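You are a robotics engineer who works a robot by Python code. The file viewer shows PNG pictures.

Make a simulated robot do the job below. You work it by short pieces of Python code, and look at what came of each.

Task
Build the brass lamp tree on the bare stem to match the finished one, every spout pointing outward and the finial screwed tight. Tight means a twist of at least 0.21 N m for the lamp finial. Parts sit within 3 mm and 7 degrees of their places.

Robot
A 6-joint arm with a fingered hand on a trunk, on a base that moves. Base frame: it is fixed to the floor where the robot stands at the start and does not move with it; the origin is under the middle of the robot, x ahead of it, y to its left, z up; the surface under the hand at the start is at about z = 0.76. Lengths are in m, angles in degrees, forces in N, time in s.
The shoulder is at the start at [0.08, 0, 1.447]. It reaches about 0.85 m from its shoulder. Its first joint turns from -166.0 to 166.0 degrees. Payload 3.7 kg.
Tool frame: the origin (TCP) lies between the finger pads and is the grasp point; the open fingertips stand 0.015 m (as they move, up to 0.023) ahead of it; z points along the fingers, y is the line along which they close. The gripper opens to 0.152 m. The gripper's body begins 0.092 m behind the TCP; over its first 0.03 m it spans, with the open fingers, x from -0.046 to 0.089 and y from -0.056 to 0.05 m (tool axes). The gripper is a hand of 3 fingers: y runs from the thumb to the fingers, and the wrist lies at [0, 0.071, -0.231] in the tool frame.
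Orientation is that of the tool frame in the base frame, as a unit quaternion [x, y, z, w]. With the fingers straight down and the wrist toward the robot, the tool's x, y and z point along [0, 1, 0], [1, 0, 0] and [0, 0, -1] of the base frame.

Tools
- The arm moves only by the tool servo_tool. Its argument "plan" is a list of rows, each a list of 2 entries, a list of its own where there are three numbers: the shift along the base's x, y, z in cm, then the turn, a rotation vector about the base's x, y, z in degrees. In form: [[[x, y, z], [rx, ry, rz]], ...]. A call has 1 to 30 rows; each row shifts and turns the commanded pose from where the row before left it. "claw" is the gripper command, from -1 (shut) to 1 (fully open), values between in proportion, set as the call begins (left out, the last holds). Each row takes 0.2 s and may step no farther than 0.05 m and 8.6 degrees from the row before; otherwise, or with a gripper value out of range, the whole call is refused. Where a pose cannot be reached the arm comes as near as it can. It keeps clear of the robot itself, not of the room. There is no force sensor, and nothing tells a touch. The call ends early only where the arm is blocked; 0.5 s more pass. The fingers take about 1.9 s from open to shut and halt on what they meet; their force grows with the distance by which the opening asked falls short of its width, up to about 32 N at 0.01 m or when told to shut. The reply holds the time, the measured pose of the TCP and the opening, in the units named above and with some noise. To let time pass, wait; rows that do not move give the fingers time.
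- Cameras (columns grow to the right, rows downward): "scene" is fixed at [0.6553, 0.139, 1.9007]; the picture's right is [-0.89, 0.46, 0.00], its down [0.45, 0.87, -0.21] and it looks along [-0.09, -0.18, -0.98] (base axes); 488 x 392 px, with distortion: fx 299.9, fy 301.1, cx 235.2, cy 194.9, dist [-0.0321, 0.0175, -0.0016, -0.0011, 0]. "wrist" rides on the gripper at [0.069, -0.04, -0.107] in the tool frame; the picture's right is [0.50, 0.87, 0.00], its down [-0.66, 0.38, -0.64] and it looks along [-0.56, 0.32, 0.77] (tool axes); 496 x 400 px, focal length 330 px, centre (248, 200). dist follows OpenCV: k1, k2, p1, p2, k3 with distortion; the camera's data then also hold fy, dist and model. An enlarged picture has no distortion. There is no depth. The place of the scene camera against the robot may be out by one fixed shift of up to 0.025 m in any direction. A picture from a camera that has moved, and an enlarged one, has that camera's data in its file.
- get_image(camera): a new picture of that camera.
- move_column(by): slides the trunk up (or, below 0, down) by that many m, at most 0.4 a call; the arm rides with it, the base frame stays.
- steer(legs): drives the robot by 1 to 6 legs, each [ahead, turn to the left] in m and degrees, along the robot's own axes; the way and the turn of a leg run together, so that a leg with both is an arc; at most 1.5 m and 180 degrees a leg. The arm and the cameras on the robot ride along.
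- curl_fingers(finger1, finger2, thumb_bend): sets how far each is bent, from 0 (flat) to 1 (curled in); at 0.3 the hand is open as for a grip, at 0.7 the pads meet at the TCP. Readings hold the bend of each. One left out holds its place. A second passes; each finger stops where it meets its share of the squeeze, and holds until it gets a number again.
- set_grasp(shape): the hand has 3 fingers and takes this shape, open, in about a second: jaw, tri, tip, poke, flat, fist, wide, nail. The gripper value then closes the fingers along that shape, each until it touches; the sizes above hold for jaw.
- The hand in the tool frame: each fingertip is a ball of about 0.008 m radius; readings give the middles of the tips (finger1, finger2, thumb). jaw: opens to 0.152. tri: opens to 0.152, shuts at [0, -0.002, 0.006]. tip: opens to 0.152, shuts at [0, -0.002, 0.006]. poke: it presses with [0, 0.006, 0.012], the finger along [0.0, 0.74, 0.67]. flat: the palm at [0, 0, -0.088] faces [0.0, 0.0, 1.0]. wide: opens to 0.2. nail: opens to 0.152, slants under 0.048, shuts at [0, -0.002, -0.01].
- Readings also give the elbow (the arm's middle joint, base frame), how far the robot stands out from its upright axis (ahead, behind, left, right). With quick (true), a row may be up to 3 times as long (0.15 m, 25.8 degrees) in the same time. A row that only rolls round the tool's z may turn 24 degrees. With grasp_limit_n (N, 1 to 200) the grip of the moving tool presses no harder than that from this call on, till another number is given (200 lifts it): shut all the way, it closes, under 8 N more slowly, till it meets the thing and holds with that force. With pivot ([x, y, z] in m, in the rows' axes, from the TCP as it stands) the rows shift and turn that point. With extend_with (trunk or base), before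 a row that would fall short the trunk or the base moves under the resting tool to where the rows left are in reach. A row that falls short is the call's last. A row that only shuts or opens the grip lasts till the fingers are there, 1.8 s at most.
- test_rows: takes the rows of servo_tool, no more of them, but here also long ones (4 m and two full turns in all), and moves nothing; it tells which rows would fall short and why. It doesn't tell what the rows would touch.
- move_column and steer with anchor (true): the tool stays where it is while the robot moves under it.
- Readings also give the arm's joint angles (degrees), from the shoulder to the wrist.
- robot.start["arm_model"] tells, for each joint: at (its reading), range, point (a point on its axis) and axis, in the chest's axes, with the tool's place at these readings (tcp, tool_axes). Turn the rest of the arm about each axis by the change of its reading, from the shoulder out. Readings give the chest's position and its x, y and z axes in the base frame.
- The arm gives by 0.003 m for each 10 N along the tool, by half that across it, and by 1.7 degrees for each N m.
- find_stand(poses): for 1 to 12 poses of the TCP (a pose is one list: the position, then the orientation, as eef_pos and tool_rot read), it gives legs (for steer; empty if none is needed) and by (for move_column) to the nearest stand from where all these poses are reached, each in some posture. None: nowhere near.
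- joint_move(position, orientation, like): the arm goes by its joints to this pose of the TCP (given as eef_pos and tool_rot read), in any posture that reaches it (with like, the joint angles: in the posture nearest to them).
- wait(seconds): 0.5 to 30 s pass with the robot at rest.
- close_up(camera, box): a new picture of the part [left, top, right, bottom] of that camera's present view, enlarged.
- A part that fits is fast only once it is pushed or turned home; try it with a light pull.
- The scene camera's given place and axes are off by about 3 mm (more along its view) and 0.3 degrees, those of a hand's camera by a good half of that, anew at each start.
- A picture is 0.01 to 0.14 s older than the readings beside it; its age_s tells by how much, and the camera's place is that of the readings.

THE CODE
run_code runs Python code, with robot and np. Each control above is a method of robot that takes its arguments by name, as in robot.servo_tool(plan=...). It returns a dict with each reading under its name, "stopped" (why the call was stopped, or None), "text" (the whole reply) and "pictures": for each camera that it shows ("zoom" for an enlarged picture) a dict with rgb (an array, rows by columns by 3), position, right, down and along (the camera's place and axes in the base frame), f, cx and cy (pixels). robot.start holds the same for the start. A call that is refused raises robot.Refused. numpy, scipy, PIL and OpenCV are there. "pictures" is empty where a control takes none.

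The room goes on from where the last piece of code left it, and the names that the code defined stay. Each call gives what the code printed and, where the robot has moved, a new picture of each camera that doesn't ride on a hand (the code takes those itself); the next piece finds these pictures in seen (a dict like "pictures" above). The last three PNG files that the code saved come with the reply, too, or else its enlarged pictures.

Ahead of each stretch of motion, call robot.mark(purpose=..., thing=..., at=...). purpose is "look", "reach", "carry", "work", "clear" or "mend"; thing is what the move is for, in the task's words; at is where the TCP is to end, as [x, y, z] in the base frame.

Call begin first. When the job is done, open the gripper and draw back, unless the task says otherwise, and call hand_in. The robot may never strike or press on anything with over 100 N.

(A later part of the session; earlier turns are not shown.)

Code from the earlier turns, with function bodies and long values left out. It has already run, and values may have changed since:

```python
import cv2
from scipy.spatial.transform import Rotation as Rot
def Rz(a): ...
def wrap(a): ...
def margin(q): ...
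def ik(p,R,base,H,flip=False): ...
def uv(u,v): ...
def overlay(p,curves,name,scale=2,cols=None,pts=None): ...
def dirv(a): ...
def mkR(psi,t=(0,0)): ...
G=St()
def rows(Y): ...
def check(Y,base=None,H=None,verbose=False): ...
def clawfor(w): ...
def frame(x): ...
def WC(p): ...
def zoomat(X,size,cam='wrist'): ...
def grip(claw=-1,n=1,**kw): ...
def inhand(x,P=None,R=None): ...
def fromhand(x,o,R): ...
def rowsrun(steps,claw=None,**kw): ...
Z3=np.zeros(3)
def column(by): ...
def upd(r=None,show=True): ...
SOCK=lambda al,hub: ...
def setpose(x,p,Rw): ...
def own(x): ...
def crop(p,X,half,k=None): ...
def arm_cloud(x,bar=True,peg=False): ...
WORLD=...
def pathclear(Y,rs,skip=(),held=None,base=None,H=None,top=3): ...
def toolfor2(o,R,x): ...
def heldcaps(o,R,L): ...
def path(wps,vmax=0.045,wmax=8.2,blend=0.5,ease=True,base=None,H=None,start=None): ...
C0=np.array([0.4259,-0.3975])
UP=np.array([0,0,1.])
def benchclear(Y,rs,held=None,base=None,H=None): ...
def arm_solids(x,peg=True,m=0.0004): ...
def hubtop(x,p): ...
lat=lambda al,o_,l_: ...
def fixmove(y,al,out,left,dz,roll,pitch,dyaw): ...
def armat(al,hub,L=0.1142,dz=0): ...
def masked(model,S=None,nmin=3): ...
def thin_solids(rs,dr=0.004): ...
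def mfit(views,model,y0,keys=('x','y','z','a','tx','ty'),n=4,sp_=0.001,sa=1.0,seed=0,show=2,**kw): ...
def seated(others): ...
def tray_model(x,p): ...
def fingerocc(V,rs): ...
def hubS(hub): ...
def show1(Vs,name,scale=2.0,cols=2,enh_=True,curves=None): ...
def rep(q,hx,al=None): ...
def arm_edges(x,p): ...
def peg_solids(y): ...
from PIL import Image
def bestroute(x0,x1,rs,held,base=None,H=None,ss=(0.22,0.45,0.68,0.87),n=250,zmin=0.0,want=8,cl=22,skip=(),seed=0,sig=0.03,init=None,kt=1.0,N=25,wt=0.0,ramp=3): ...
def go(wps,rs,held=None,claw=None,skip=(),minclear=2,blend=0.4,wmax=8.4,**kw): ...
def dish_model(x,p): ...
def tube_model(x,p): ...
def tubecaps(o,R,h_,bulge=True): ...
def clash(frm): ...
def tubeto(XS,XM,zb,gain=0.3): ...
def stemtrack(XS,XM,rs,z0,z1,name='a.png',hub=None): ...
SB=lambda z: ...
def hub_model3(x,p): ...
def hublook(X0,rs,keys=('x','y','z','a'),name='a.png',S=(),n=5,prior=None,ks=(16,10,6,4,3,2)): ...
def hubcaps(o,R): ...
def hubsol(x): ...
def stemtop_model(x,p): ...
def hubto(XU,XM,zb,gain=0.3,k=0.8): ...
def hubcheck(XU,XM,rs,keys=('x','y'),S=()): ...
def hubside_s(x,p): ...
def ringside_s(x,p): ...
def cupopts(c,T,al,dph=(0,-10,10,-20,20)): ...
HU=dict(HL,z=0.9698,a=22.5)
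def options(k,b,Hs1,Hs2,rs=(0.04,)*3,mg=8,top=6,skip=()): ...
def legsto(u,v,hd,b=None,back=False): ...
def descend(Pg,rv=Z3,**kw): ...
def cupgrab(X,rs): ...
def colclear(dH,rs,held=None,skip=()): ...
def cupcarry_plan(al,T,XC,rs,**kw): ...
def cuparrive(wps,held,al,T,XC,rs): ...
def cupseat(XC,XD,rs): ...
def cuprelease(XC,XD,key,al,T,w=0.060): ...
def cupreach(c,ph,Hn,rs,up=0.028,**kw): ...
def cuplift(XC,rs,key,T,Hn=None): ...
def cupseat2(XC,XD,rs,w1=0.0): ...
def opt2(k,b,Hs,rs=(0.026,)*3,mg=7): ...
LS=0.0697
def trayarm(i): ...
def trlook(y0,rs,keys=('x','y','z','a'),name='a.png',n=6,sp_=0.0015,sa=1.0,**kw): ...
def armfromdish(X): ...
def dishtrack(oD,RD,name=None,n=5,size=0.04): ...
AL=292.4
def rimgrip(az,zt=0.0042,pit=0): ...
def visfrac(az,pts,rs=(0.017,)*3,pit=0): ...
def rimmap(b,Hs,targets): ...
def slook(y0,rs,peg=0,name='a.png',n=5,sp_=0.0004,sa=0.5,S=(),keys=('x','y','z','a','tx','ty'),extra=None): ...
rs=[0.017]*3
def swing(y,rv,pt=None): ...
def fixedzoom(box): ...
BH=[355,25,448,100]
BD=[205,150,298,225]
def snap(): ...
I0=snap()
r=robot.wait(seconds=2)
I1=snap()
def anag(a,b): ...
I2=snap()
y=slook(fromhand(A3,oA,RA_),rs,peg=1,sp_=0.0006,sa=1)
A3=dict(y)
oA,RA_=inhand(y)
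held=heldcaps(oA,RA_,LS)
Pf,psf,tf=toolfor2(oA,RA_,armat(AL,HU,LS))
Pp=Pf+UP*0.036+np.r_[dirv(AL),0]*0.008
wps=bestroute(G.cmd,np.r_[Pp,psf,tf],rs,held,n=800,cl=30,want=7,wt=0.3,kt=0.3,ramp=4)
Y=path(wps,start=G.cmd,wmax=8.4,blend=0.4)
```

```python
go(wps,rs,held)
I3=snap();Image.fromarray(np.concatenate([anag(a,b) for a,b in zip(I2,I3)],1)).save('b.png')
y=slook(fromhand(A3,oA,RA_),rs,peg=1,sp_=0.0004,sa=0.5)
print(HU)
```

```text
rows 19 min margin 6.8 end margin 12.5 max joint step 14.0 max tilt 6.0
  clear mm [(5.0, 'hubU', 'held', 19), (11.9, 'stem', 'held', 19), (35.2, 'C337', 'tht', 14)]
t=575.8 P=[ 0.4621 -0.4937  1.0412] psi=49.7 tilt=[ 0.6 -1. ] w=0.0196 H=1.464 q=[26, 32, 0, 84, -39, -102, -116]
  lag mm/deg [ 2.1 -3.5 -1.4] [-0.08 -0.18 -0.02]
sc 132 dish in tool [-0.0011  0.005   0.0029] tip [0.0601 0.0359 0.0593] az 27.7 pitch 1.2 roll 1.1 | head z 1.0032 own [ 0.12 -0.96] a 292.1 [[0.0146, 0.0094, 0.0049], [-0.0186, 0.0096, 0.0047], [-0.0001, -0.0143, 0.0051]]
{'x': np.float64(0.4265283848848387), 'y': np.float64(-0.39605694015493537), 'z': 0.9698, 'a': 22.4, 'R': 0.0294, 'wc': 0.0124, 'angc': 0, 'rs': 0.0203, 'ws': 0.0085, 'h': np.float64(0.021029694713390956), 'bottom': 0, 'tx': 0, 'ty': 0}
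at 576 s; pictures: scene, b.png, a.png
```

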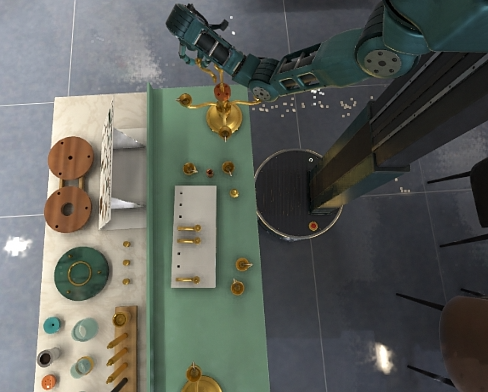

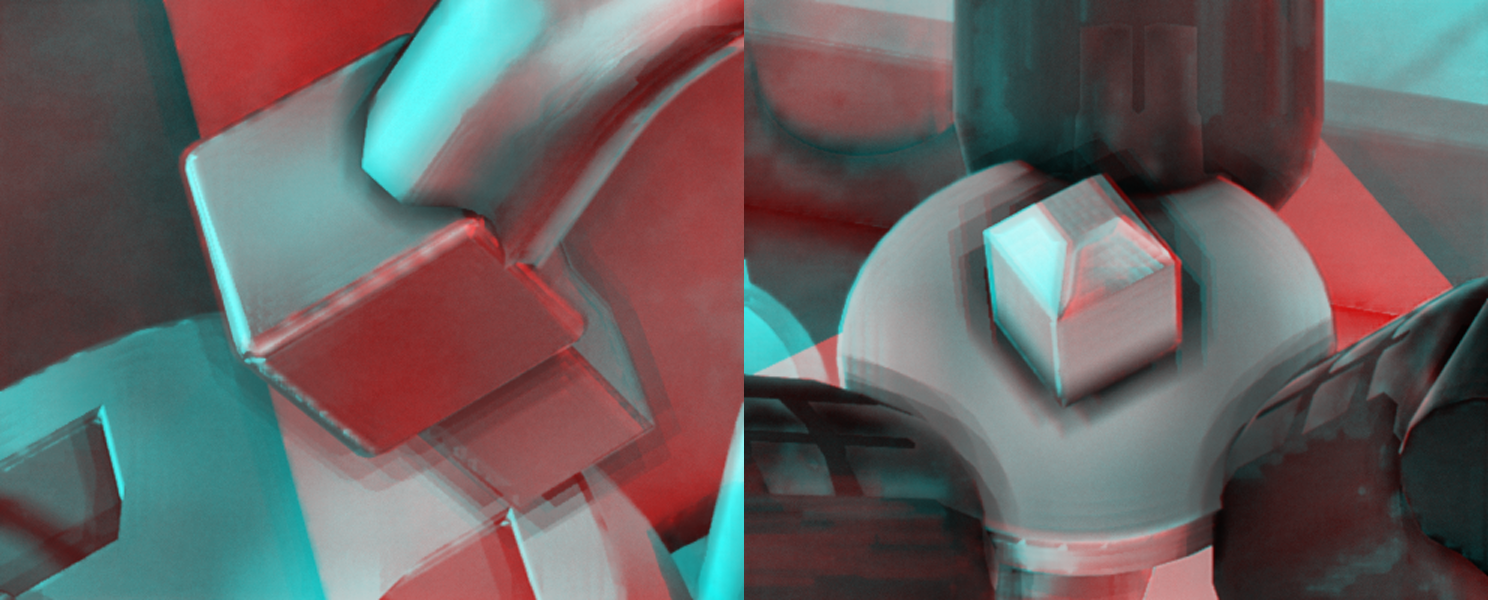

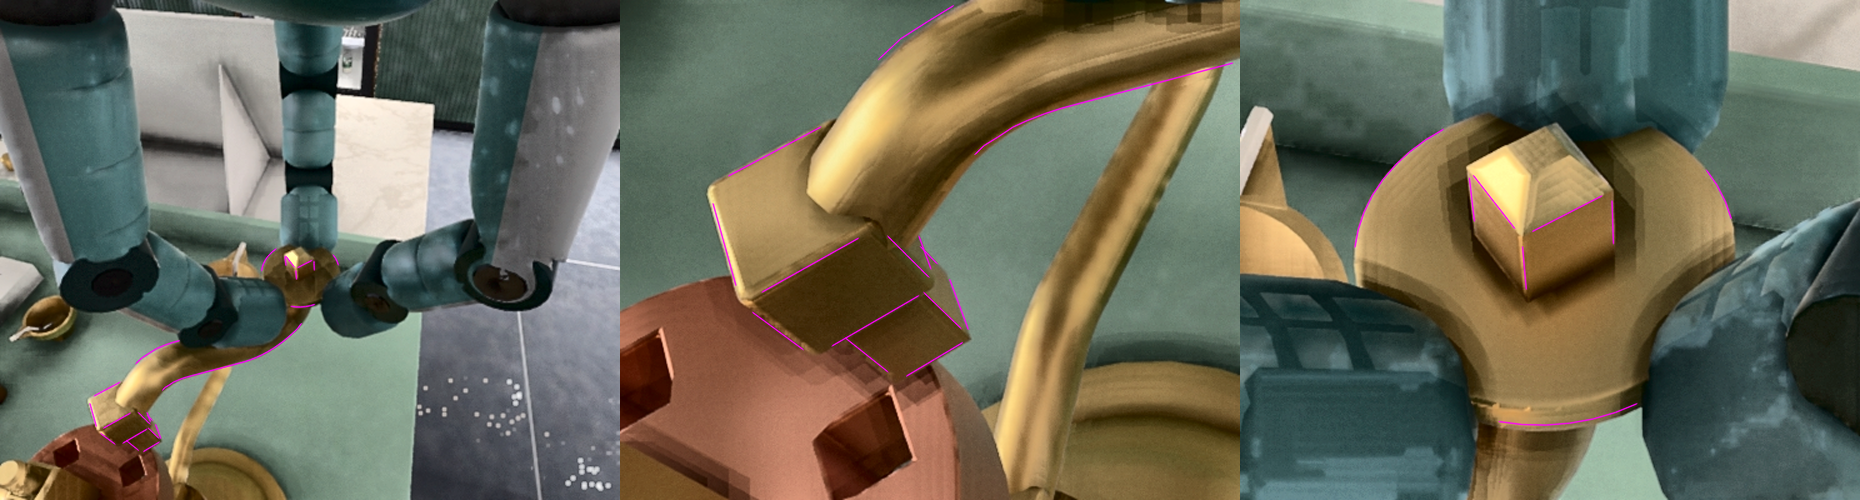

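```python
def ulook(al,y,rs,others=(),X0=None,name='a.png',keys=('x','y','z','a'),n=6,sp_=0.0012,pz=0.0015):
    X0=dict(X0 or HU);d0=np.array([HU[k]-X0[k] for k in 'xyz']);S_=SOCK(al,X0)
    Zh=fingerocc(zoomat(np.array([X0['x'],X0['y'],X0['z']])*0.5+S_*0.5,0.095),rs);Zp=fingerocc(zoomat(S_+UP*0.003,0.045),rs);Wc=WC(G.W)
    sh=[dict(t,x=t['x']-d0[0],y=t['y']-d0[1],z=t['z']-d0[2]) for t in others]
    st=[('b',np.r_[C0,0]-d0,Rz(-22.9),np.array([-.0075,-.0075,0.972]),np.array([.0075,.0075,1.017]))]
    occ=[s for t in list(sh)+[y] for s in ([s for s in peg_solids(t)] if t is y else arm_solids(t,peg=False))]
    mh=masked(hubtop,thin_solids(rs,0.003)+occ+st);ks_=[k for k in range(4) if not any(abs(wrap(t['a']-22.4-90*k))<10 for t in others)]
    X=mfit([Zh,Zp],mh,dict(X0,ks=ks_),keys=keys,n=n,sp_=sp_,sa=0.7,ks=(24,16,10,6,4,3,2),show=2,prior=dict(z=pz,a=1.0))
    a_=al-22.4+X['a'];print('scene minus wrist mm',np.round([(HU[k]-X[k])*1e3 for k in 'xyz'],1),end='');e=rep(y,X,a_)
    ma=masked(arm_edges,thin_solids(rs,0.003)+hubS(X)+st)
    if name: show1([Zh,Zp],name,curves=[mh(X,V)+ma(dict(y,peg=1),V) for V in (Zh,Zp)],scale=1.5)
    return X,e
XU,e=ulook(AL,y,rs,n=10,sp_=0.002)
```

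```text
68 {'x': 0.4267, 'y': -0.3972, 'z': 0.9687, 'a': 22.5}
   66 {'x': 0.4267, 'y': -0.3972, 'z': 0.9688, 'a': 22.5}
scene minus wrist mm [-0.2  1.1  1.1]   out 12.3 left 1.4 up 13.5 roll,pitch [ 0.12 -0.96] yaw err -0.4
at 576 s; pictures: a.png
```

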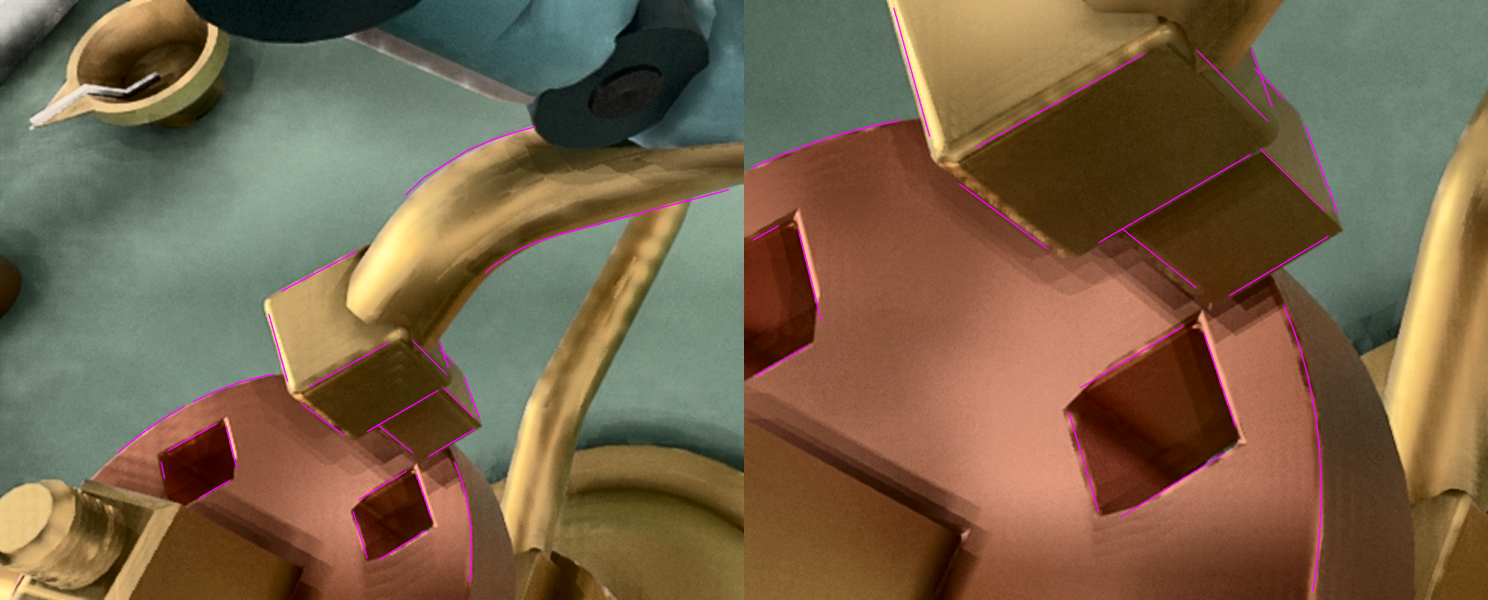

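```python
def salign(al,y,X,e,up=0.003,out=0.5,k=0.3):
    a_=al-22.4+X['a'];ro,pi=own(y);dz=up-e[2]
    d,rv=fixmove(y,a_,e[:2]@dirv(a_)*1e3-out,e[:2]@dirv(a_+90)*1e3,dz,ro,pi+0.8,wrap(y['a']-a_));d=d-(G.cmd[:3]-G.P)*k;dl=d*[1,1,0];dz=d[2]
    rowsrun([(dl*0.35+UP*dz*0.12,rv*0.4),(dl*0.42+UP*dz*0.33,rv*0.45),(dl*0.2+UP*dz*0.37,rv*0.15),(dl*0.03+UP*dz*0.18,Z3)])
def strack(al,others,name='a.png',peg=1,S=()):
    global A3,oA,RA_,XU
    y0=fromhand(A3,oA,RA_);y=slook(y0,rs,peg=peg,name=None,S=hubS(XU)+list(S));o2,Rn=inhand(y)
    print('in-hand change mm',((o2-oA)*1e3).round(1),'deg',Rot.from_matrix(RA_.T@Rn).as_rotvec(degrees=True).round(1))
    XU,e=ulook(al,y,rs,others,XU,name=name,keys=('x','y','z'),pz=0.0007);print('as carried',end='');rep(y0,XU,al-22.4+XU['a']);return y,e
# mean of the two in-hand measurements
o2,Rn=inhand(y);oA=(oA+o2)/2;RA_=Rot.from_matrix([RA_,Rn]).mean().as_matrix();y=fromhand(A3,oA,RA_);A3=dict(y);e=rep(y,XU,AL)
salign(AL,y,XU,e)
y,e=strack(AL,[])
```

```text
out 12.0 left 1.2 up 13.9 roll,pitch [ 0.03 -0.59] yaw err -0.2
t=577.1 P=[ 0.4562 -0.4813  1.031 ] psi=49.6 tilt=[ 0.5 -1. ] w=0.0199 H=1.464 q=[25, 29, 0, 86, -39, -102, -115]
  cmd [ 0.4558 -0.4812  1.0311 50.0868  0.6023 -1.0491] lag mm [-0.   0.1 -0.4]
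sc 141 dish in tool [-0.0005  0.0046  0.002 ] tip [0.06   0.0355 0.0591] az 28.0 pitch 1.8 roll 1.2 | head z 0.9932 own [ 0.01 -1.65] a 291.6 [[0.0146, 0.0094, 0.0049], [-0.0186, 0.0096, 0.0047], [-0.0001, -0.0143, 0.0051]]
in-hand change mm [-0.2 -0.1  0.3] deg [-0.  -1.  -0.5]
   48 {'x': 0.4272, 'y': -0.3969, 'z': 0.9687}
   41 {'x': 0.4266, 'y': -0.3973, 'z': 0.9702}
scene minus wrist mm [-0.6  0.9  1.1]   out -0.9 left 0.0 up 3.5 roll,pitch [ 0.01 -1.65] yaw err -0.9
as carried   out -1.5 left 0.1 up 3.7 roll,pitch [ 0.02 -0.68] yaw err -0.4
at 577 s; pictures: scene, a.png
```

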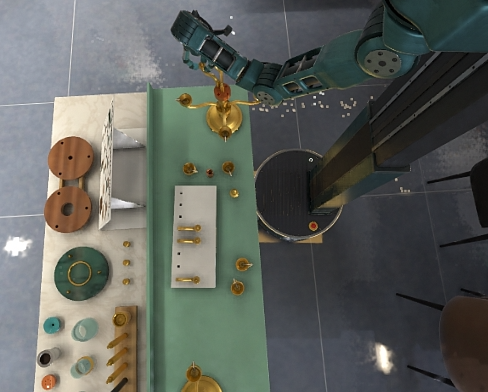

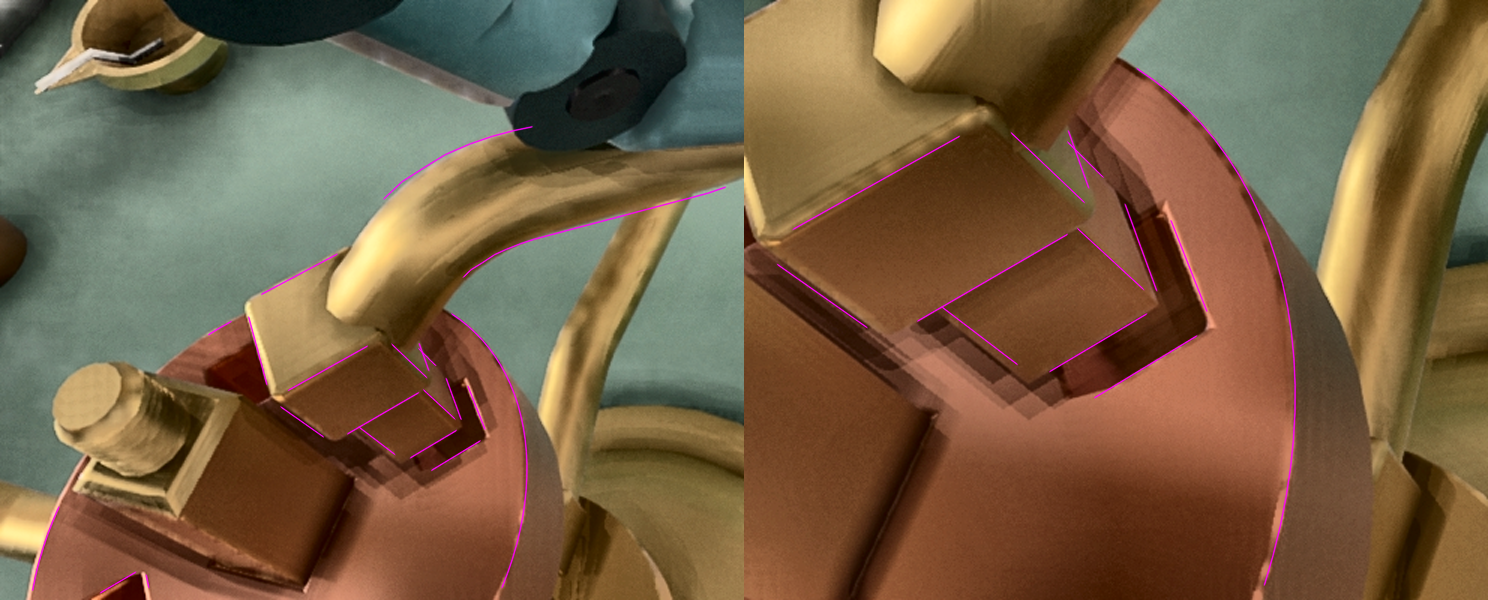

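```python
o2,Rn=inhand(y);oA=(oA+o2)/2;RA_=Rot.from_matrix([RA_,Rn]).mean().as_matrix();A3=fromhand(A3,oA,RA_)
robot.mark(purpose='work',thing='short copper-tier arm',at=[float(v) for v in G.cmd[:3]-UP*0.0245])
rowsrun([(lat(AL,1.3,0)-UP*0.001,Z3),(-UP*0.0025,Z3),(-UP*0.003,Z3),(-UP*0.0025,Z3)])
y,e=strack(AL,[])
```

```text
t=578.4 P=[ 0.4579 -0.484   1.0226] psi=49.7 tilt=[ 0.6 -1. ] w=0.0199 H=1.465 q=[25, 29, 0, 84, -38, -100, -114]
  cmd [ 0.4563 -0.4824  1.0221 50.0868  0.6023 -1.0491] lag mm [ 1.2 -1.1  0.9]
sc 108 dish in tool [-0.0008  0.0042  0.0014] tip [0.0612 0.037  0.0558] az 27.7 pitch -0.5 roll -0.2 | head z 0.9881 own [1.38 0.67] a 292.0 [[0.0146, 0.0094, 0.0049], [-0.0186, 0.0096, 0.0047], [-0.0001, -0.0143, 0.0051]]
in-hand change mm [ 0.6  0.6 -3.1] deg [1.4 1.8 0.1]
   45 {'x': 0.4266, 'y': -0.3982, 'z': 0.97}
   44 {'x': 0.4266, 'y': -0.3983, 'z': 0.9701}
scene minus wrist mm [-0.1  2.2 -0.2]   out -0.6 left 2.1 up -2.9 roll,pitch [1.38 0.67] yaw err -0.5
as carried   out 0.9 left 1.4 up -6.0 roll,pitch [-0.01 -1.11] yaw err -0.6
at 578 s; pictures: scene, a.png
```

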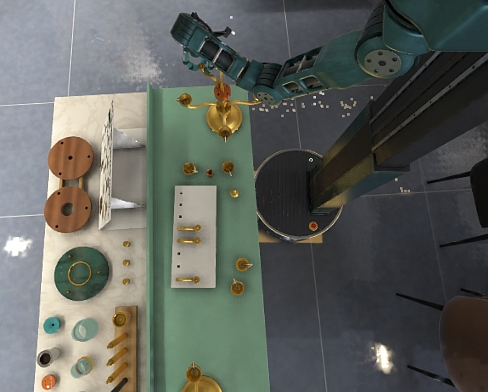

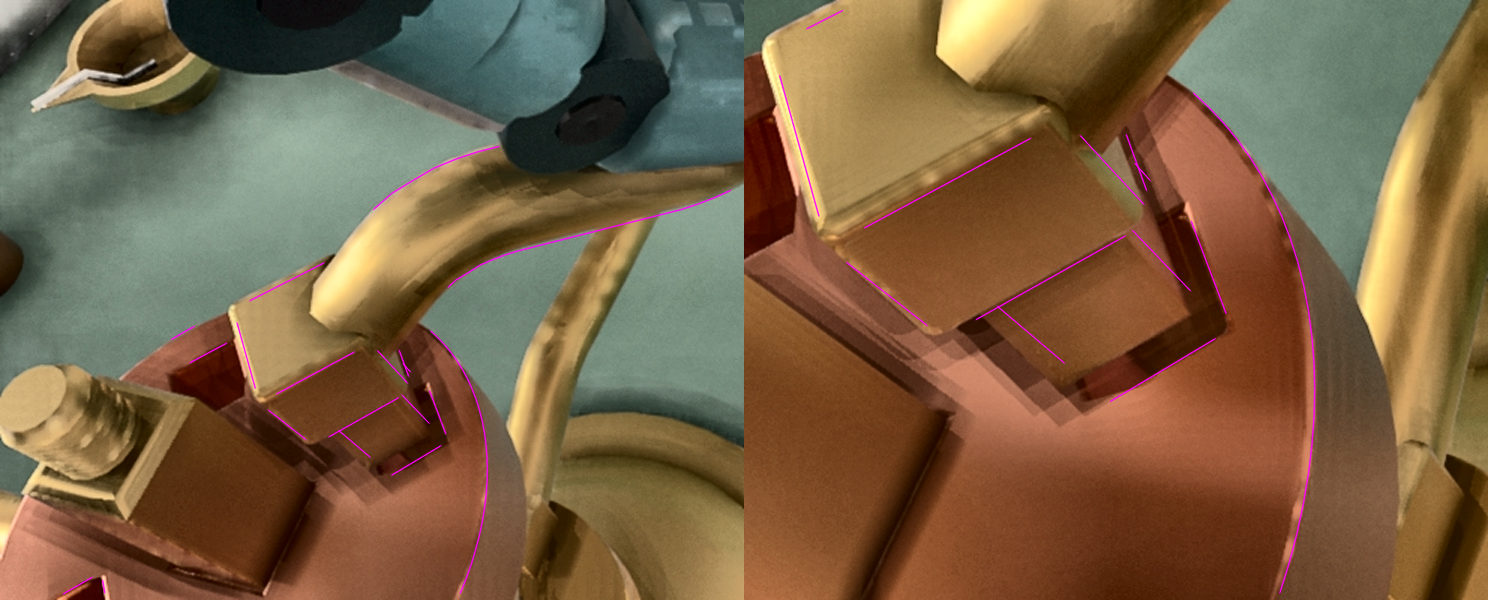

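```python
Ia=snap()
rowsrun([(lat(AL,0.9,-0.7)+UP*0.001,Z3),(lat(AL,0.9,-0.7)+UP*0.0005,Z3),(Z3,Z3)])
o2,Rn=inhand(y)
y,e=strack(AL,[])
Ib=snap();Image.fromarray(np.concatenate([np.concatenate([anag(a,b) for a,b in zip(I3,I_)],1) for I_ in (Ia,Ib)],0)).save('b.png')
```

```text
t=579.5 P=[ 0.4555 -0.4833  1.0237] psi=50.2 tilt=[ 0.7 -1.1] w=0.0199 H=1.465 q=[26, 29, 0, 85, -38, -100, -115]
  cmd [ 0.4557 -0.4846  1.0236 50.0868  0.6023 -1.0491] lag mm [-0.4  1.  -0.4]
sc 116 dish in tool [-0.0012  0.0048  0.0027] tip [0.0604 0.0376 0.0576] az 27.9 pitch -0.1 roll -0.1 | head z 0.9875 own [1.38 0.36] a 292.2 [[0.0146, 0.0094, 0.0049], [-0.0186, 0.0096, 0.0047], [-0.0001, -0.0143, 0.0051]]
in-hand change mm [-0.1  1.3 -1.4] deg [ 1.3  1.4 -0.1]
   48 {'x': 0.4259, 'y': -0.3969, 'z': 0.9706}
   48 {'x': 0.4258, 'y': -0.3969, 'z': 0.9707}
scene minus wrist mm [ 0.6  0.8 -0.8]   out -0.3 left 0.9 up -4.0 roll,pitch [1.38 0.36] yaw err -0.2
as carried   out 0.7 left -0.8 up -5.4 roll,pitch [ 0.09 -1.03] yaw err -0.1
at 579 s; pictures: scene, a.png, b.png
```

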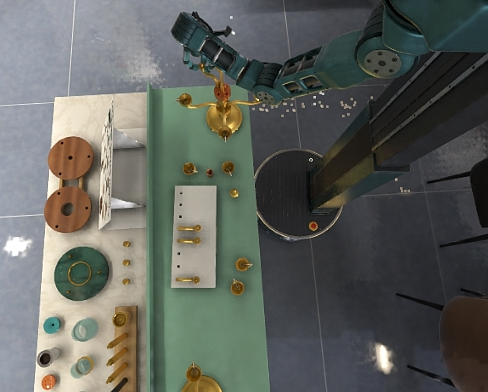

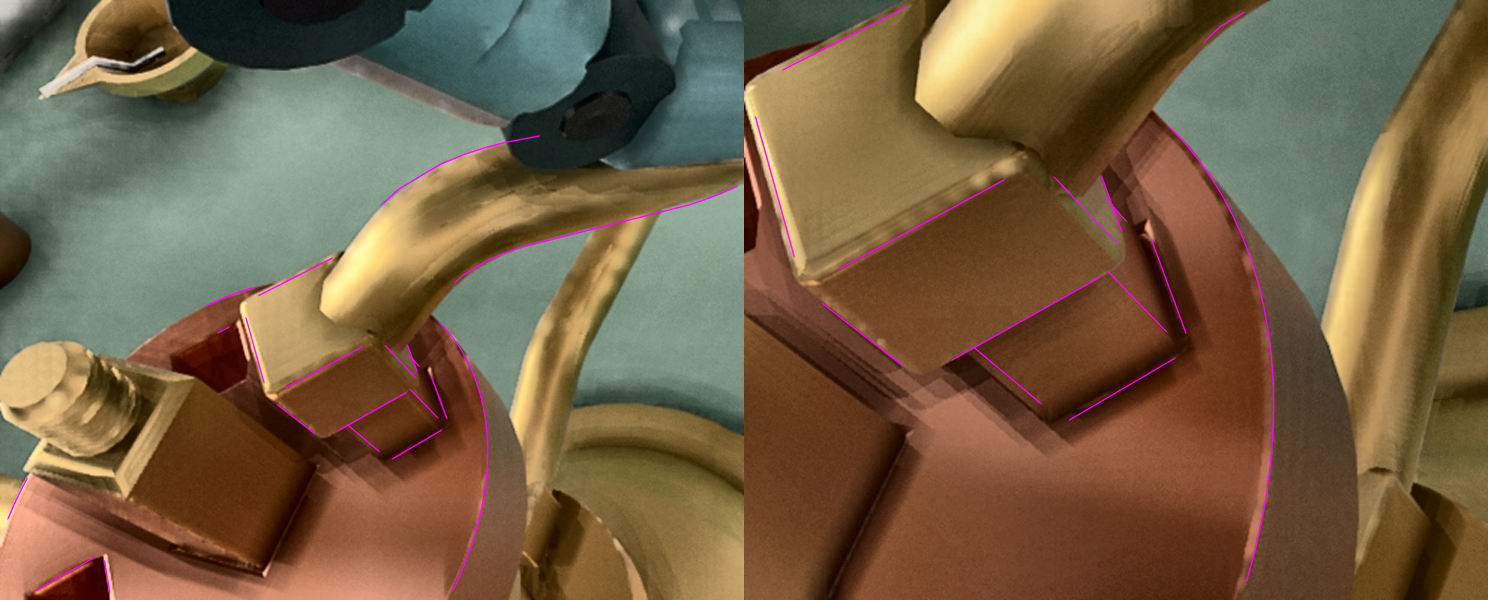

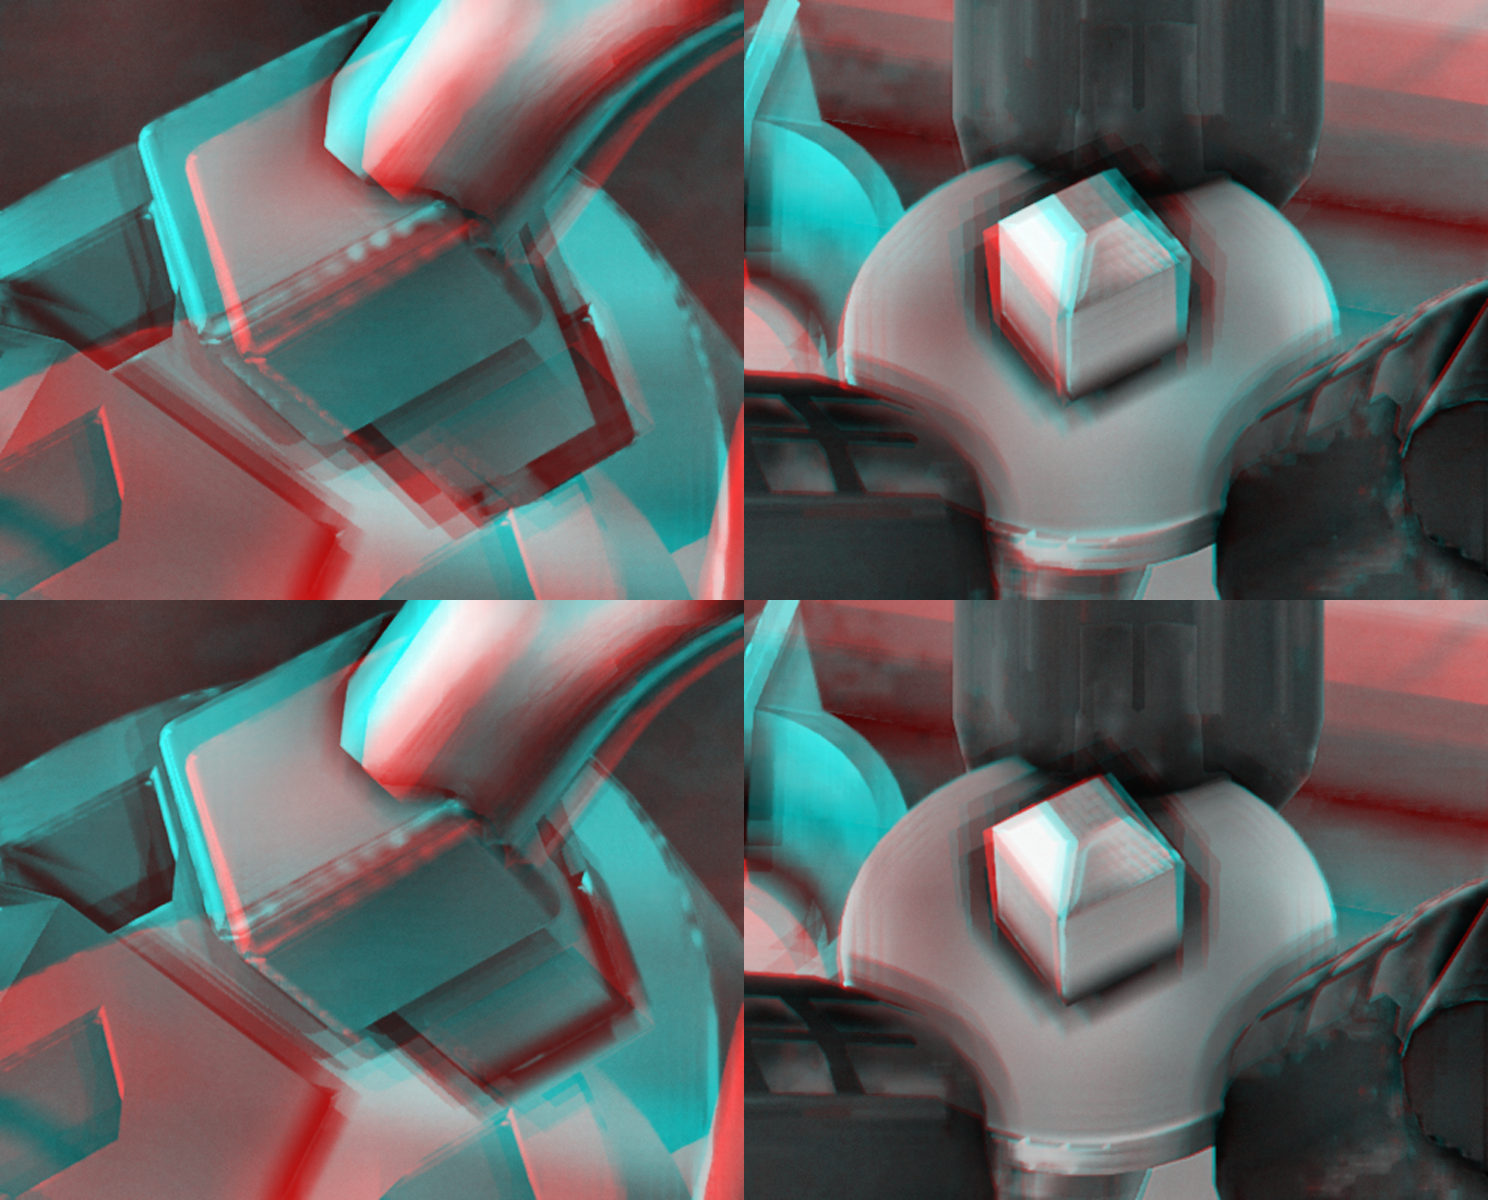

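```python
A3=dict(y);oA,RA_=inhand(y)
rv=np.r_[dirv(AL+90),0]*(-1.4)+np.r_[dirv(AL),0]*(-0.9);d=swing(y,rv,SOCK(AL,XU));print(d)
rowsrun([(d*0.6-UP*0.0005,rv*0.6),(d*0.4-UP*0.002,rv*0.4),(-UP*0.003,Z3),(-UP*0.0025,Z3)])
y,e=strack(AL,[])
```

```text
[0.0003 0.0015 0.0018]
t=581.5 P=[ 0.4574 -0.4822  1.0178] psi=50.0 tilt=[-1.  -0.8] w=0.0199 H=1.464 q=[25, 28, 0, 85, -39, -99, -113]
  cmd [ 0.4559 -0.483   1.0174 50.1003 -1.0349 -0.7505] lag mm [0.6 0.5 0.5]
sc 109 dish in tool [-0.0005  0.0044  0.0018] tip [0.0603 0.0368 0.0578] az 28.2 pitch 0.8 roll 0.2 | head z 0.9795 own [ 0.18 -2.06] a 291.7 [[0.0146, 0.0094, 0.0049], [-0.0186, 0.0096, 0.0047], [-0.0001, -0.0143, 0.0051]]
in-hand change mm [ 0.1 -0.5  0.2] deg [-0.4 -1.  -0.3]
   65 {'x': 0.427, 'y': -0.3973, 'z': 0.97}
   64 {'x': 0.427, 'y': -0.3973, 'z': 0.97}
scene minus wrist mm [-0.4  1.3 -0.2]   out 0.5 left 0.9 up -11.5 roll,pitch [ 0.18 -2.06] yaw err -0.7
as carried   out 0.0 left 1.6 up -11.3 roll,pitch [ 0.52 -1.11] yaw err -0.4
at 582 s; pictures: scene, a.png
```

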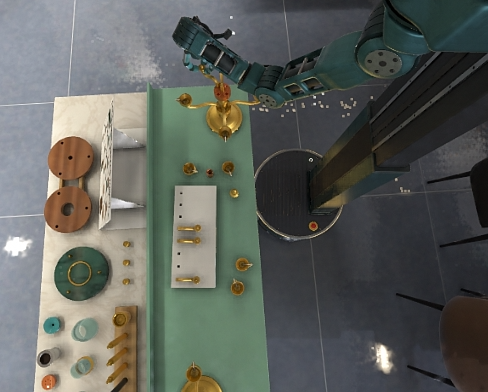

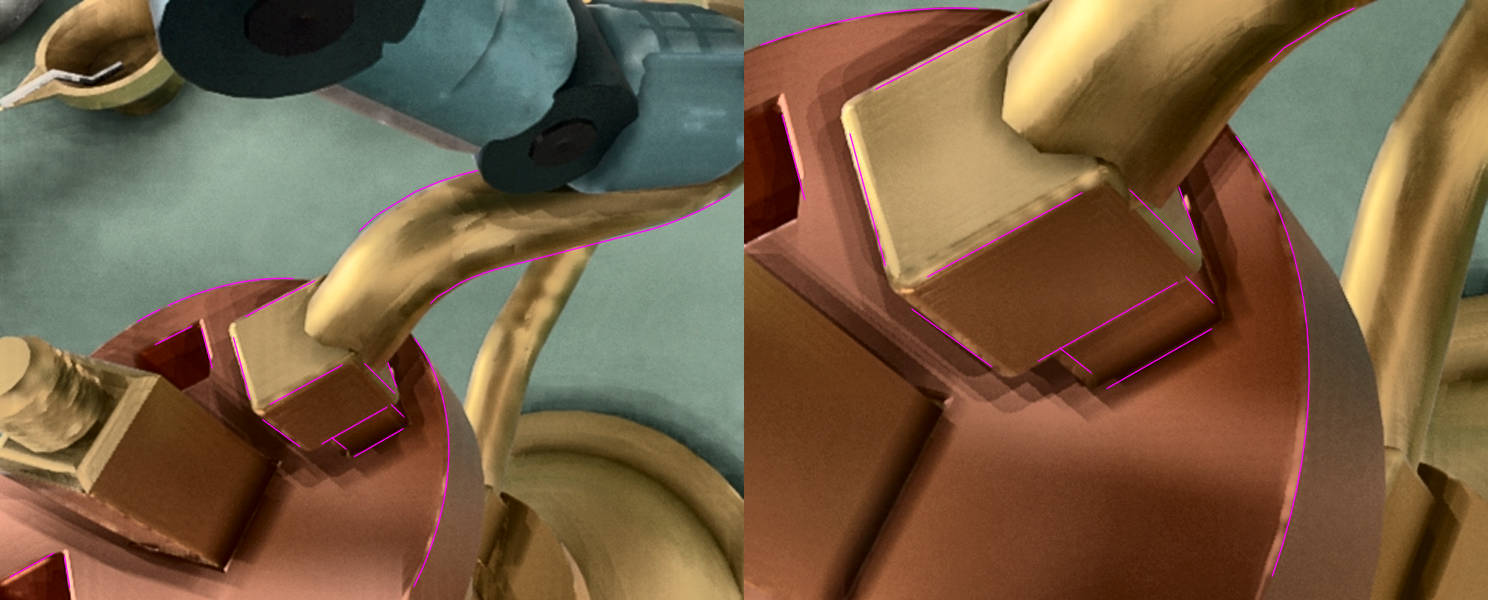

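```python
A3=dict(y);oA,RA_=inhand(y)
rowsrun([(-UP*0.002+lat(AL,0,-0.4),Z3),(-UP*0.0035,Z3),(-UP*0.0035,Z3),(-UP*0.002,Z3)])
y,e=strack(AL,[],peg=0)
```

```text
t=582.8 P=[ 0.4554 -0.483   1.0069] psi=50.0 tilt=[-0.9 -0.7] w=0.0199 H=1.464 q=[25, 28, 0, 83, -39, -97, -112]
  cmd [ 0.4556 -0.4832  1.0064 50.1003 -1.0349 -0.7505] lag mm [-0.2 -0.1  1.3]
sc 109 dish in tool [-0.0009  0.0048  0.0027] tip [0.0608 0.0381 0.0571] az 27.9 pitch -0.4 roll -0.6 | head z 0.9695 own [ 0.91 -0.66] a 292.2 [[0.0146, 0.0094, 0.0049], [-0.0186, 0.0096, 0.0047], [-0.0001, -0.0143, 0.0051]]
in-hand change mm [ 0.2  0.8 -0.7] deg [0.8 1.3 0.3]
   61 {'x': 0.4249, 'y': -0.3976, 'z': 0.9695}
   60 {'x': 0.4249, 'y': -0.3976, 'z': 0.9695}
scene minus wrist mm [1.7 1.6 0.3]   out -0.1 left 1.6 up -21.1 roll,pitch [ 0.91 -0.66] yaw err -0.3
as carried   out 0.9 left 0.7 up -21.7 roll,pitch [ 0.12 -1.95] yaw err -0.7
at 583 s; pictures: scene, a.png
```

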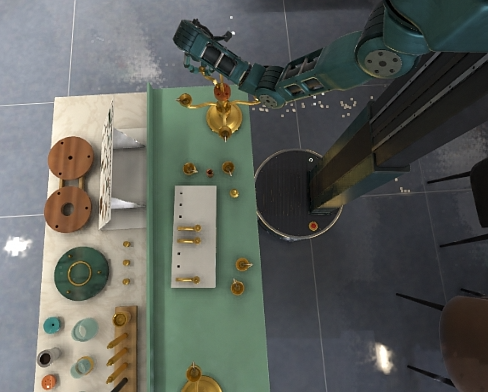

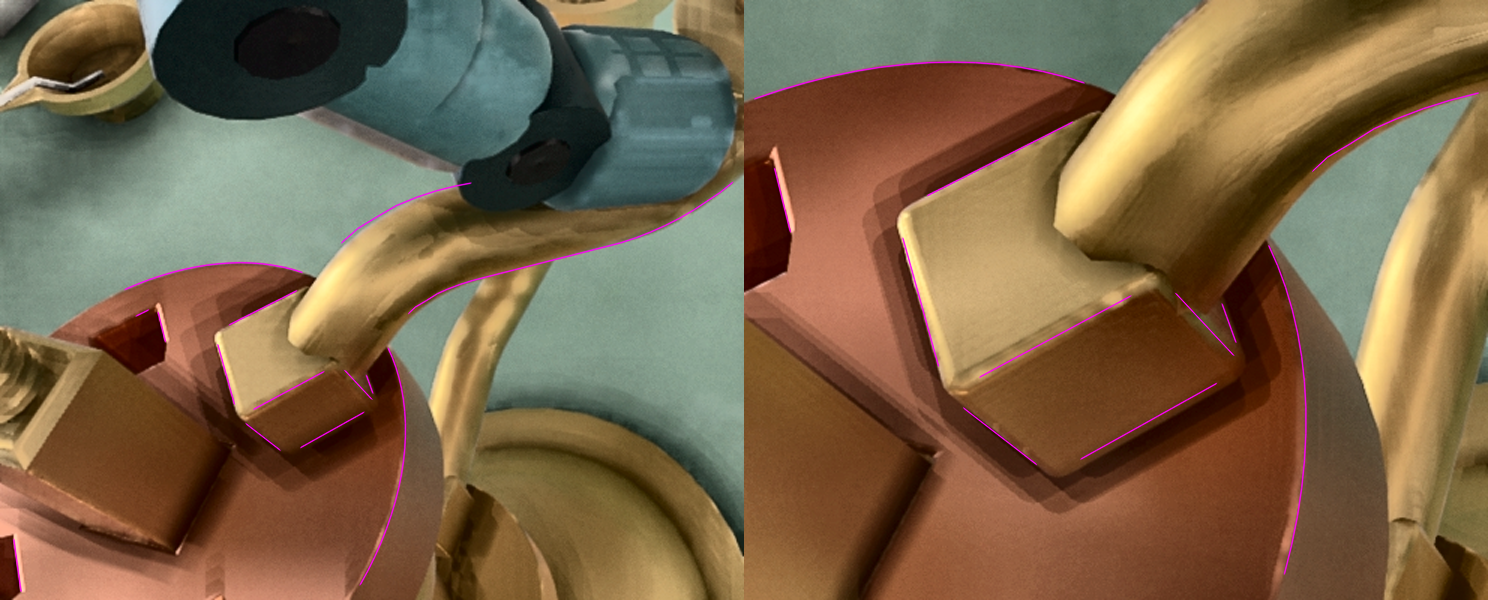

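```python
rv=np.r_[dirv(AL+90),0]*(-0.6)
rowsrun([(-UP*0.0008,rv*0.6),(-UP*0.0008,rv*0.4)])
robot.mark(purpose='clear',thing='short copper-tier arm',at=[float(v) for v in G.cmd[:3]+UP*0.03])
yS=fromhand(A3,oA,RA_)
grip(clawfor(0.040),n=2);rs=[0.028]*3
y=slook(setpose(yS,SOCK(AL,XU)+UP*0.0005,frame(armat(AL,HU,LS))[1]),rs,peg=0,name=None,S=hubS(XU),sp_=0.001,sa=1,n=8)
XU,e=ulook(AL,y,rs,[],XU,keys=('x','y','z'),pz=0.0007)
Zs=zoomat(np.r_[C0,0.98]+np.r_[dirv(AL),0]*0.03,0.15,'scene');S292=armat(AL,HU,LS)
show1([Zs,Zs],'b.png',curves=[tray_model(S292,Zs)+hubtop(HU,Zs),[]],scale=2)
```

```text
t=584.5 P=[ 0.4568 -0.4835  1.0034] psi=49.9 tilt=[-1.5 -1. ] w=0.0199 H=1.464 q=[25, 27, 0, 84, -39, -97, -111]
  cmd [ 0.4556 -0.4832  1.0048 50.1018 -1.5896 -0.9792] lag mm [ 0.3 -0.7 -0.6]
t=585.9 P=[ 0.457  -0.4832  1.0039] psi=50.1 tilt=[-1.5 -1. ] w=0.0414 H=1.464 q=[24, 27, 0, 84, -39, -97, -111]
tips [[0.0241, 0.0142, 0.0059], [-0.0262, 0.0149, 0.0059], [0.0005, -0.0273, 0.0065]] bend [0.6, 0.59, 0.59]
sc 137 dish in tool [-0.0024  0.0032  0.0028] tip [0.0611 0.0387 0.0538] az 28.4 pitch -3.2 roll -1.0 | head z 0.9689 own [1.33 1.49] a 291.6 [[0.0241, 0.0142, 0.0059], [-0.0262, 0.0149, 0.0059], [0.0005, -0.0273, 0.0065]]
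   42 {'x': 0.4264, 'y': -0.3984, 'z': 0.9704}
   40 {'x': 0.4263, 'y': -0.3985, 'z': 0.9705}
scene minus wrist mm [ 0.1  2.4 -0.6]   out -0.7 left 2.2 up -22.5 roll,pitch [1.33 1.49] yaw err -0.9
at 586 s; pictures: scene, a.png, b.png
```

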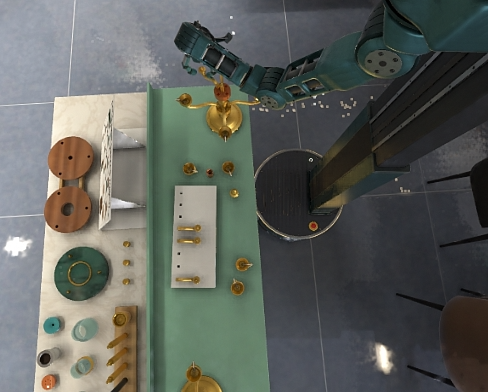

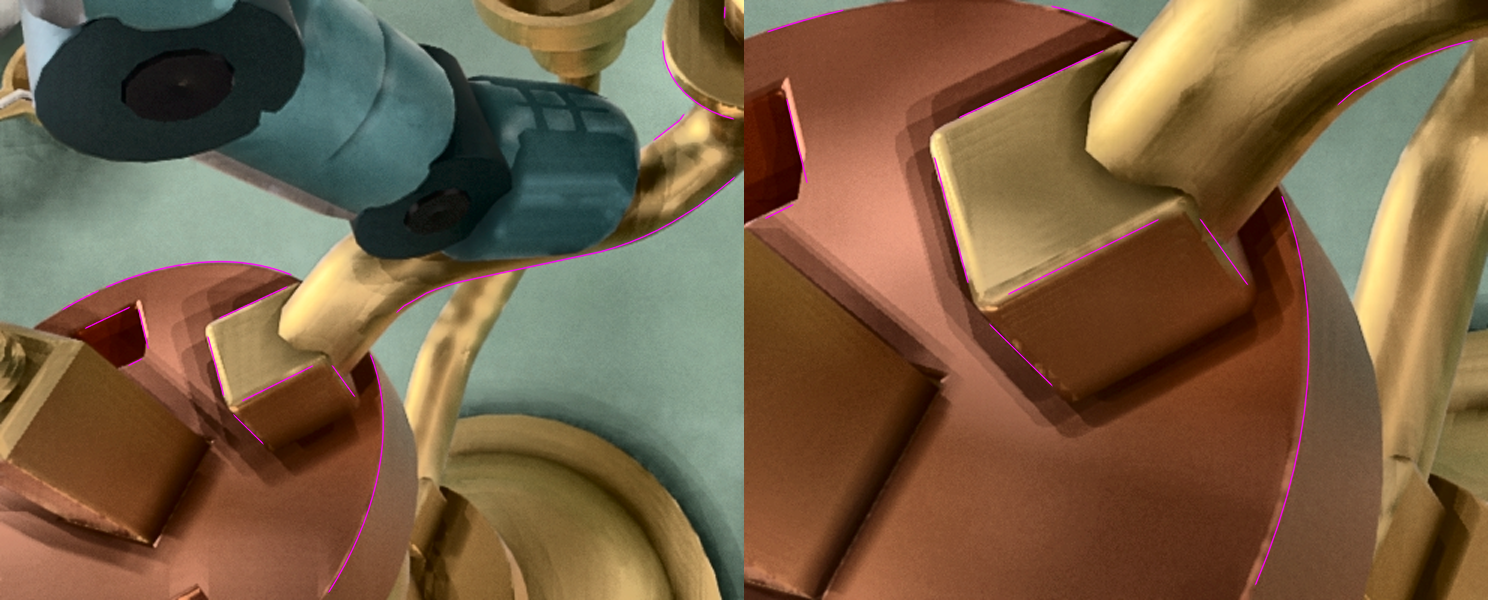

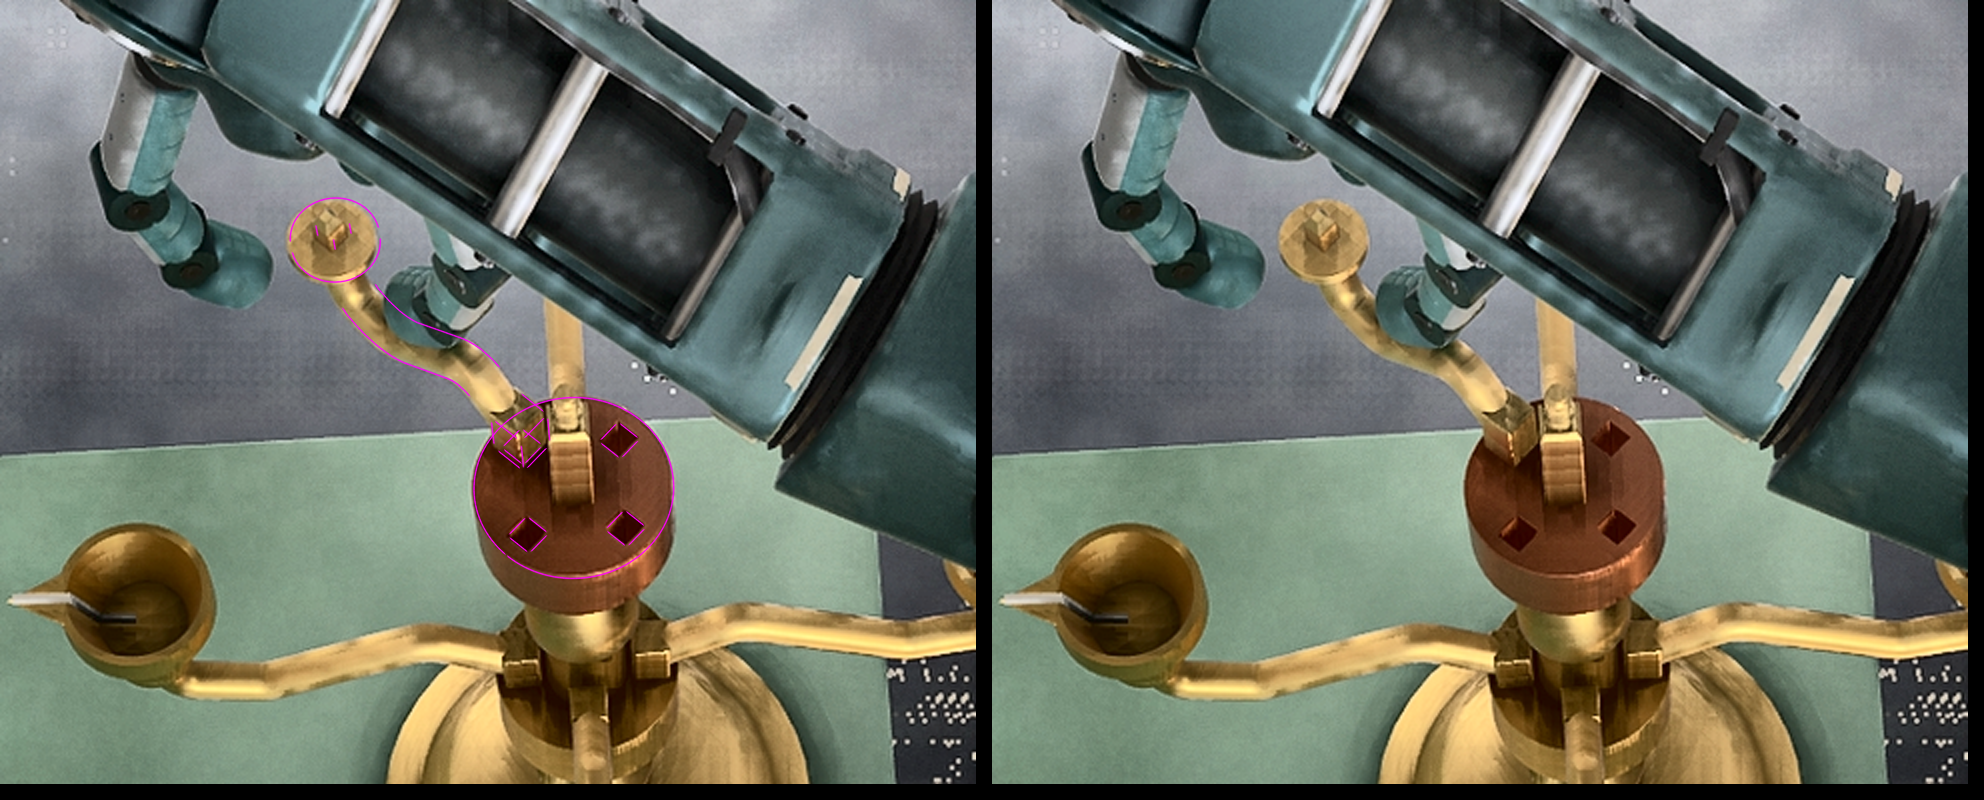

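```python
def seatcheck(al,name='b.png'):
    Zs=zoomat(np.r_[C0,0.978]+np.r_[dirv(al),0]*0.03,0.09,'scene')
    st=[('b',np.r_[C0,0],Rz(-22.9),np.array([-.007,-.007,0.971]),np.array([.007,.007,1.017]))]
    Xh=mfit([Zs],masked(hubtop,st+arm_solids(armat(al,HU,LS),peg=False)+seated(SEATED)),dict(HU),keys=('x','y'),n=3,sp_=0.0005,ks=(6,4,3,2),show=1)
    y0=armat(al,Xh,LS);m=masked(tray_model,st+seated(SEATED))
    y=mfit([Zs],m,y0,keys=('z','a','tx','ty'),n=8,sp_=0.001,sa=1,ks=(8,5,3,2),show=2);print('head above hub %.1f mm'%((y['z']-Xh['z'])*1e3),own(y))
    C_=crop(Zs,frame(y0)[0]+UP*0.008,45);ims=[overlay(C_,m(y0,C_),None,8),overlay(C_,[],None,8)]
    Image.fromarray(np.concatenate(ims,1)).save(name);return y
SEATED=[];seatcheck(292.4);SEATED=[S292];WORLD['S292']=arm_cloud(S292)
TG={f'arm{i}':trayarm(i) for i in (3,4,7)}|{f'sock{int(a)}':armat(a,HU,LS) for a in (22.4,112.4,202.4)}
print('here');rimmap(G.base,(1.36,1.41,1.465),{k:v for k,v in TG.items() if k!='arm7'})
for v_ in (0.16,0.22):
    print('v',v_);rimmap((*uv(0.155,v_),-23.0),(1.33,1.39,1.43,1.47),TG)
```

```text
124 {'x': 0.4266, 'y': -0.3967}
   98 {'z': 0.9703, 'a': 291.7, 'tx': 2.3, 'ty': 2.4}
   97 {'z': 0.9703, 'a': 291.7, 'tx': 2.3, 'ty': 2.2}
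head above hub 0.5 mm [-1.38  3.02]
here
                  0     60    120   180   240   300   
arm3       H 1.36 #####+..............+########...####
arm3       H 1.41 ###...................+######+..####
arm3       H 1.47 ..........................+##+..###.
arm4       H 1.36 ####..................+#######..+###
arm4       H 1.41 #........................#####..+###
arm4       H 1.47 ....................................
sock22     H 1.36 ....................................
sock22     H 1.41 +....++...........................++
sock22     H 1.47 +...+###+.......................++##
sock112    H 1.36 ....................................
sock112    H 1.41 ....................................
sock112    H 1.47 ........................+++...++++..
sock202    H 1.36 ....................................
sock202    H 1.41 ...............+....++..............
sock202    H 1.47 ............+###....###+............
v 0.16
                  0     60    120   180   240   300   
arm3       H 1.33 #+..................++#####+...#####
arm3       H 1.39 ##++..............++#######+..+#####
arm3       H 1.43 ####..............##########..+#####
arm3       H 1.47 #....................#######..######
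arm4       H 1.33 ##+..................+######...+####
arm4       H 1.39 ####+.............++########+..#####
arm4       H 1.43 ###+................########+..#####
arm4       H 1.47 +......................#####+..#####
arm7       H 1.33 ####+................+#######+..+###
arm7       H 1.39 ##......................+#####..+###
arm7       H 1.43 ...........................+##..###.
arm7       H 1.47 ....................................
sock22     H 1.33 ....................................
sock22     H 1.39 ...+#++........................++##.
sock22     H 1.43 ...+###+......................++###.
sock22     H 1.47 ...#####+....................+#####+
sock112    H 1.33 ....................................
sock112    H 1.39 ....................................
sock112    H 1.43 ......................+++....+++....
sock112    H 1.47 .....................+###....###+...
sock202    H 1.33 ..............+....+................
sock202    H 1.39 ...........++#+....+#++.............
sock202    H 1.43 ..........+####....####+............
sock202    H 1.47 .........+#####+..+#####+...........
v 0.22
                  0     60    120   180   240   300   
arm3       H 1.33 +...................+#####+...######
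arm3       H 1.39 #++...............+########...######
arm3       H 1.43 ###+............++#########..+######
arm3       H 1.47 #..................+#######..+######
arm4       H 1.33 ++..................+######+..+#####
arm4       H 1.39 ##++..............++#######+..+#####
arm4       H 1.43 ####..............##########..######
arm4       H 1.47 #....................#######..######
arm7       H 1.33 ###++...............++#######...####
arm7       H 1.39 ###+.................+#######...####
arm7       H 1.43 #.......................#####+..####
arm7       H 1.47 ...........................+#+.+#+..
sock22     H 1.33 ...+++..........................+++.
sock22     H 1.39 ..+###++......................+###+.
sock22     H 1.43 ..+####++....................+####+.
sock22     H 1.47 ..+######+.................++######.
sock112    H 1.33 ....................................
sock112    H 1.39 ......................++....+++.....
sock112    H 1.43 .....................+##+...+##+....
sock112    H 1.47 ...................++###+...+###++..
sock202    H 1.33 ..........++##+....##++.............
sock202    H 1.39 .........+####+...+####++...........
sock202    H 1.43 .......++######...+#####++..........
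sock202    H 1.47 .......########...+#######+.........
at 586 s; pictures: none, as the robot has not moved
```

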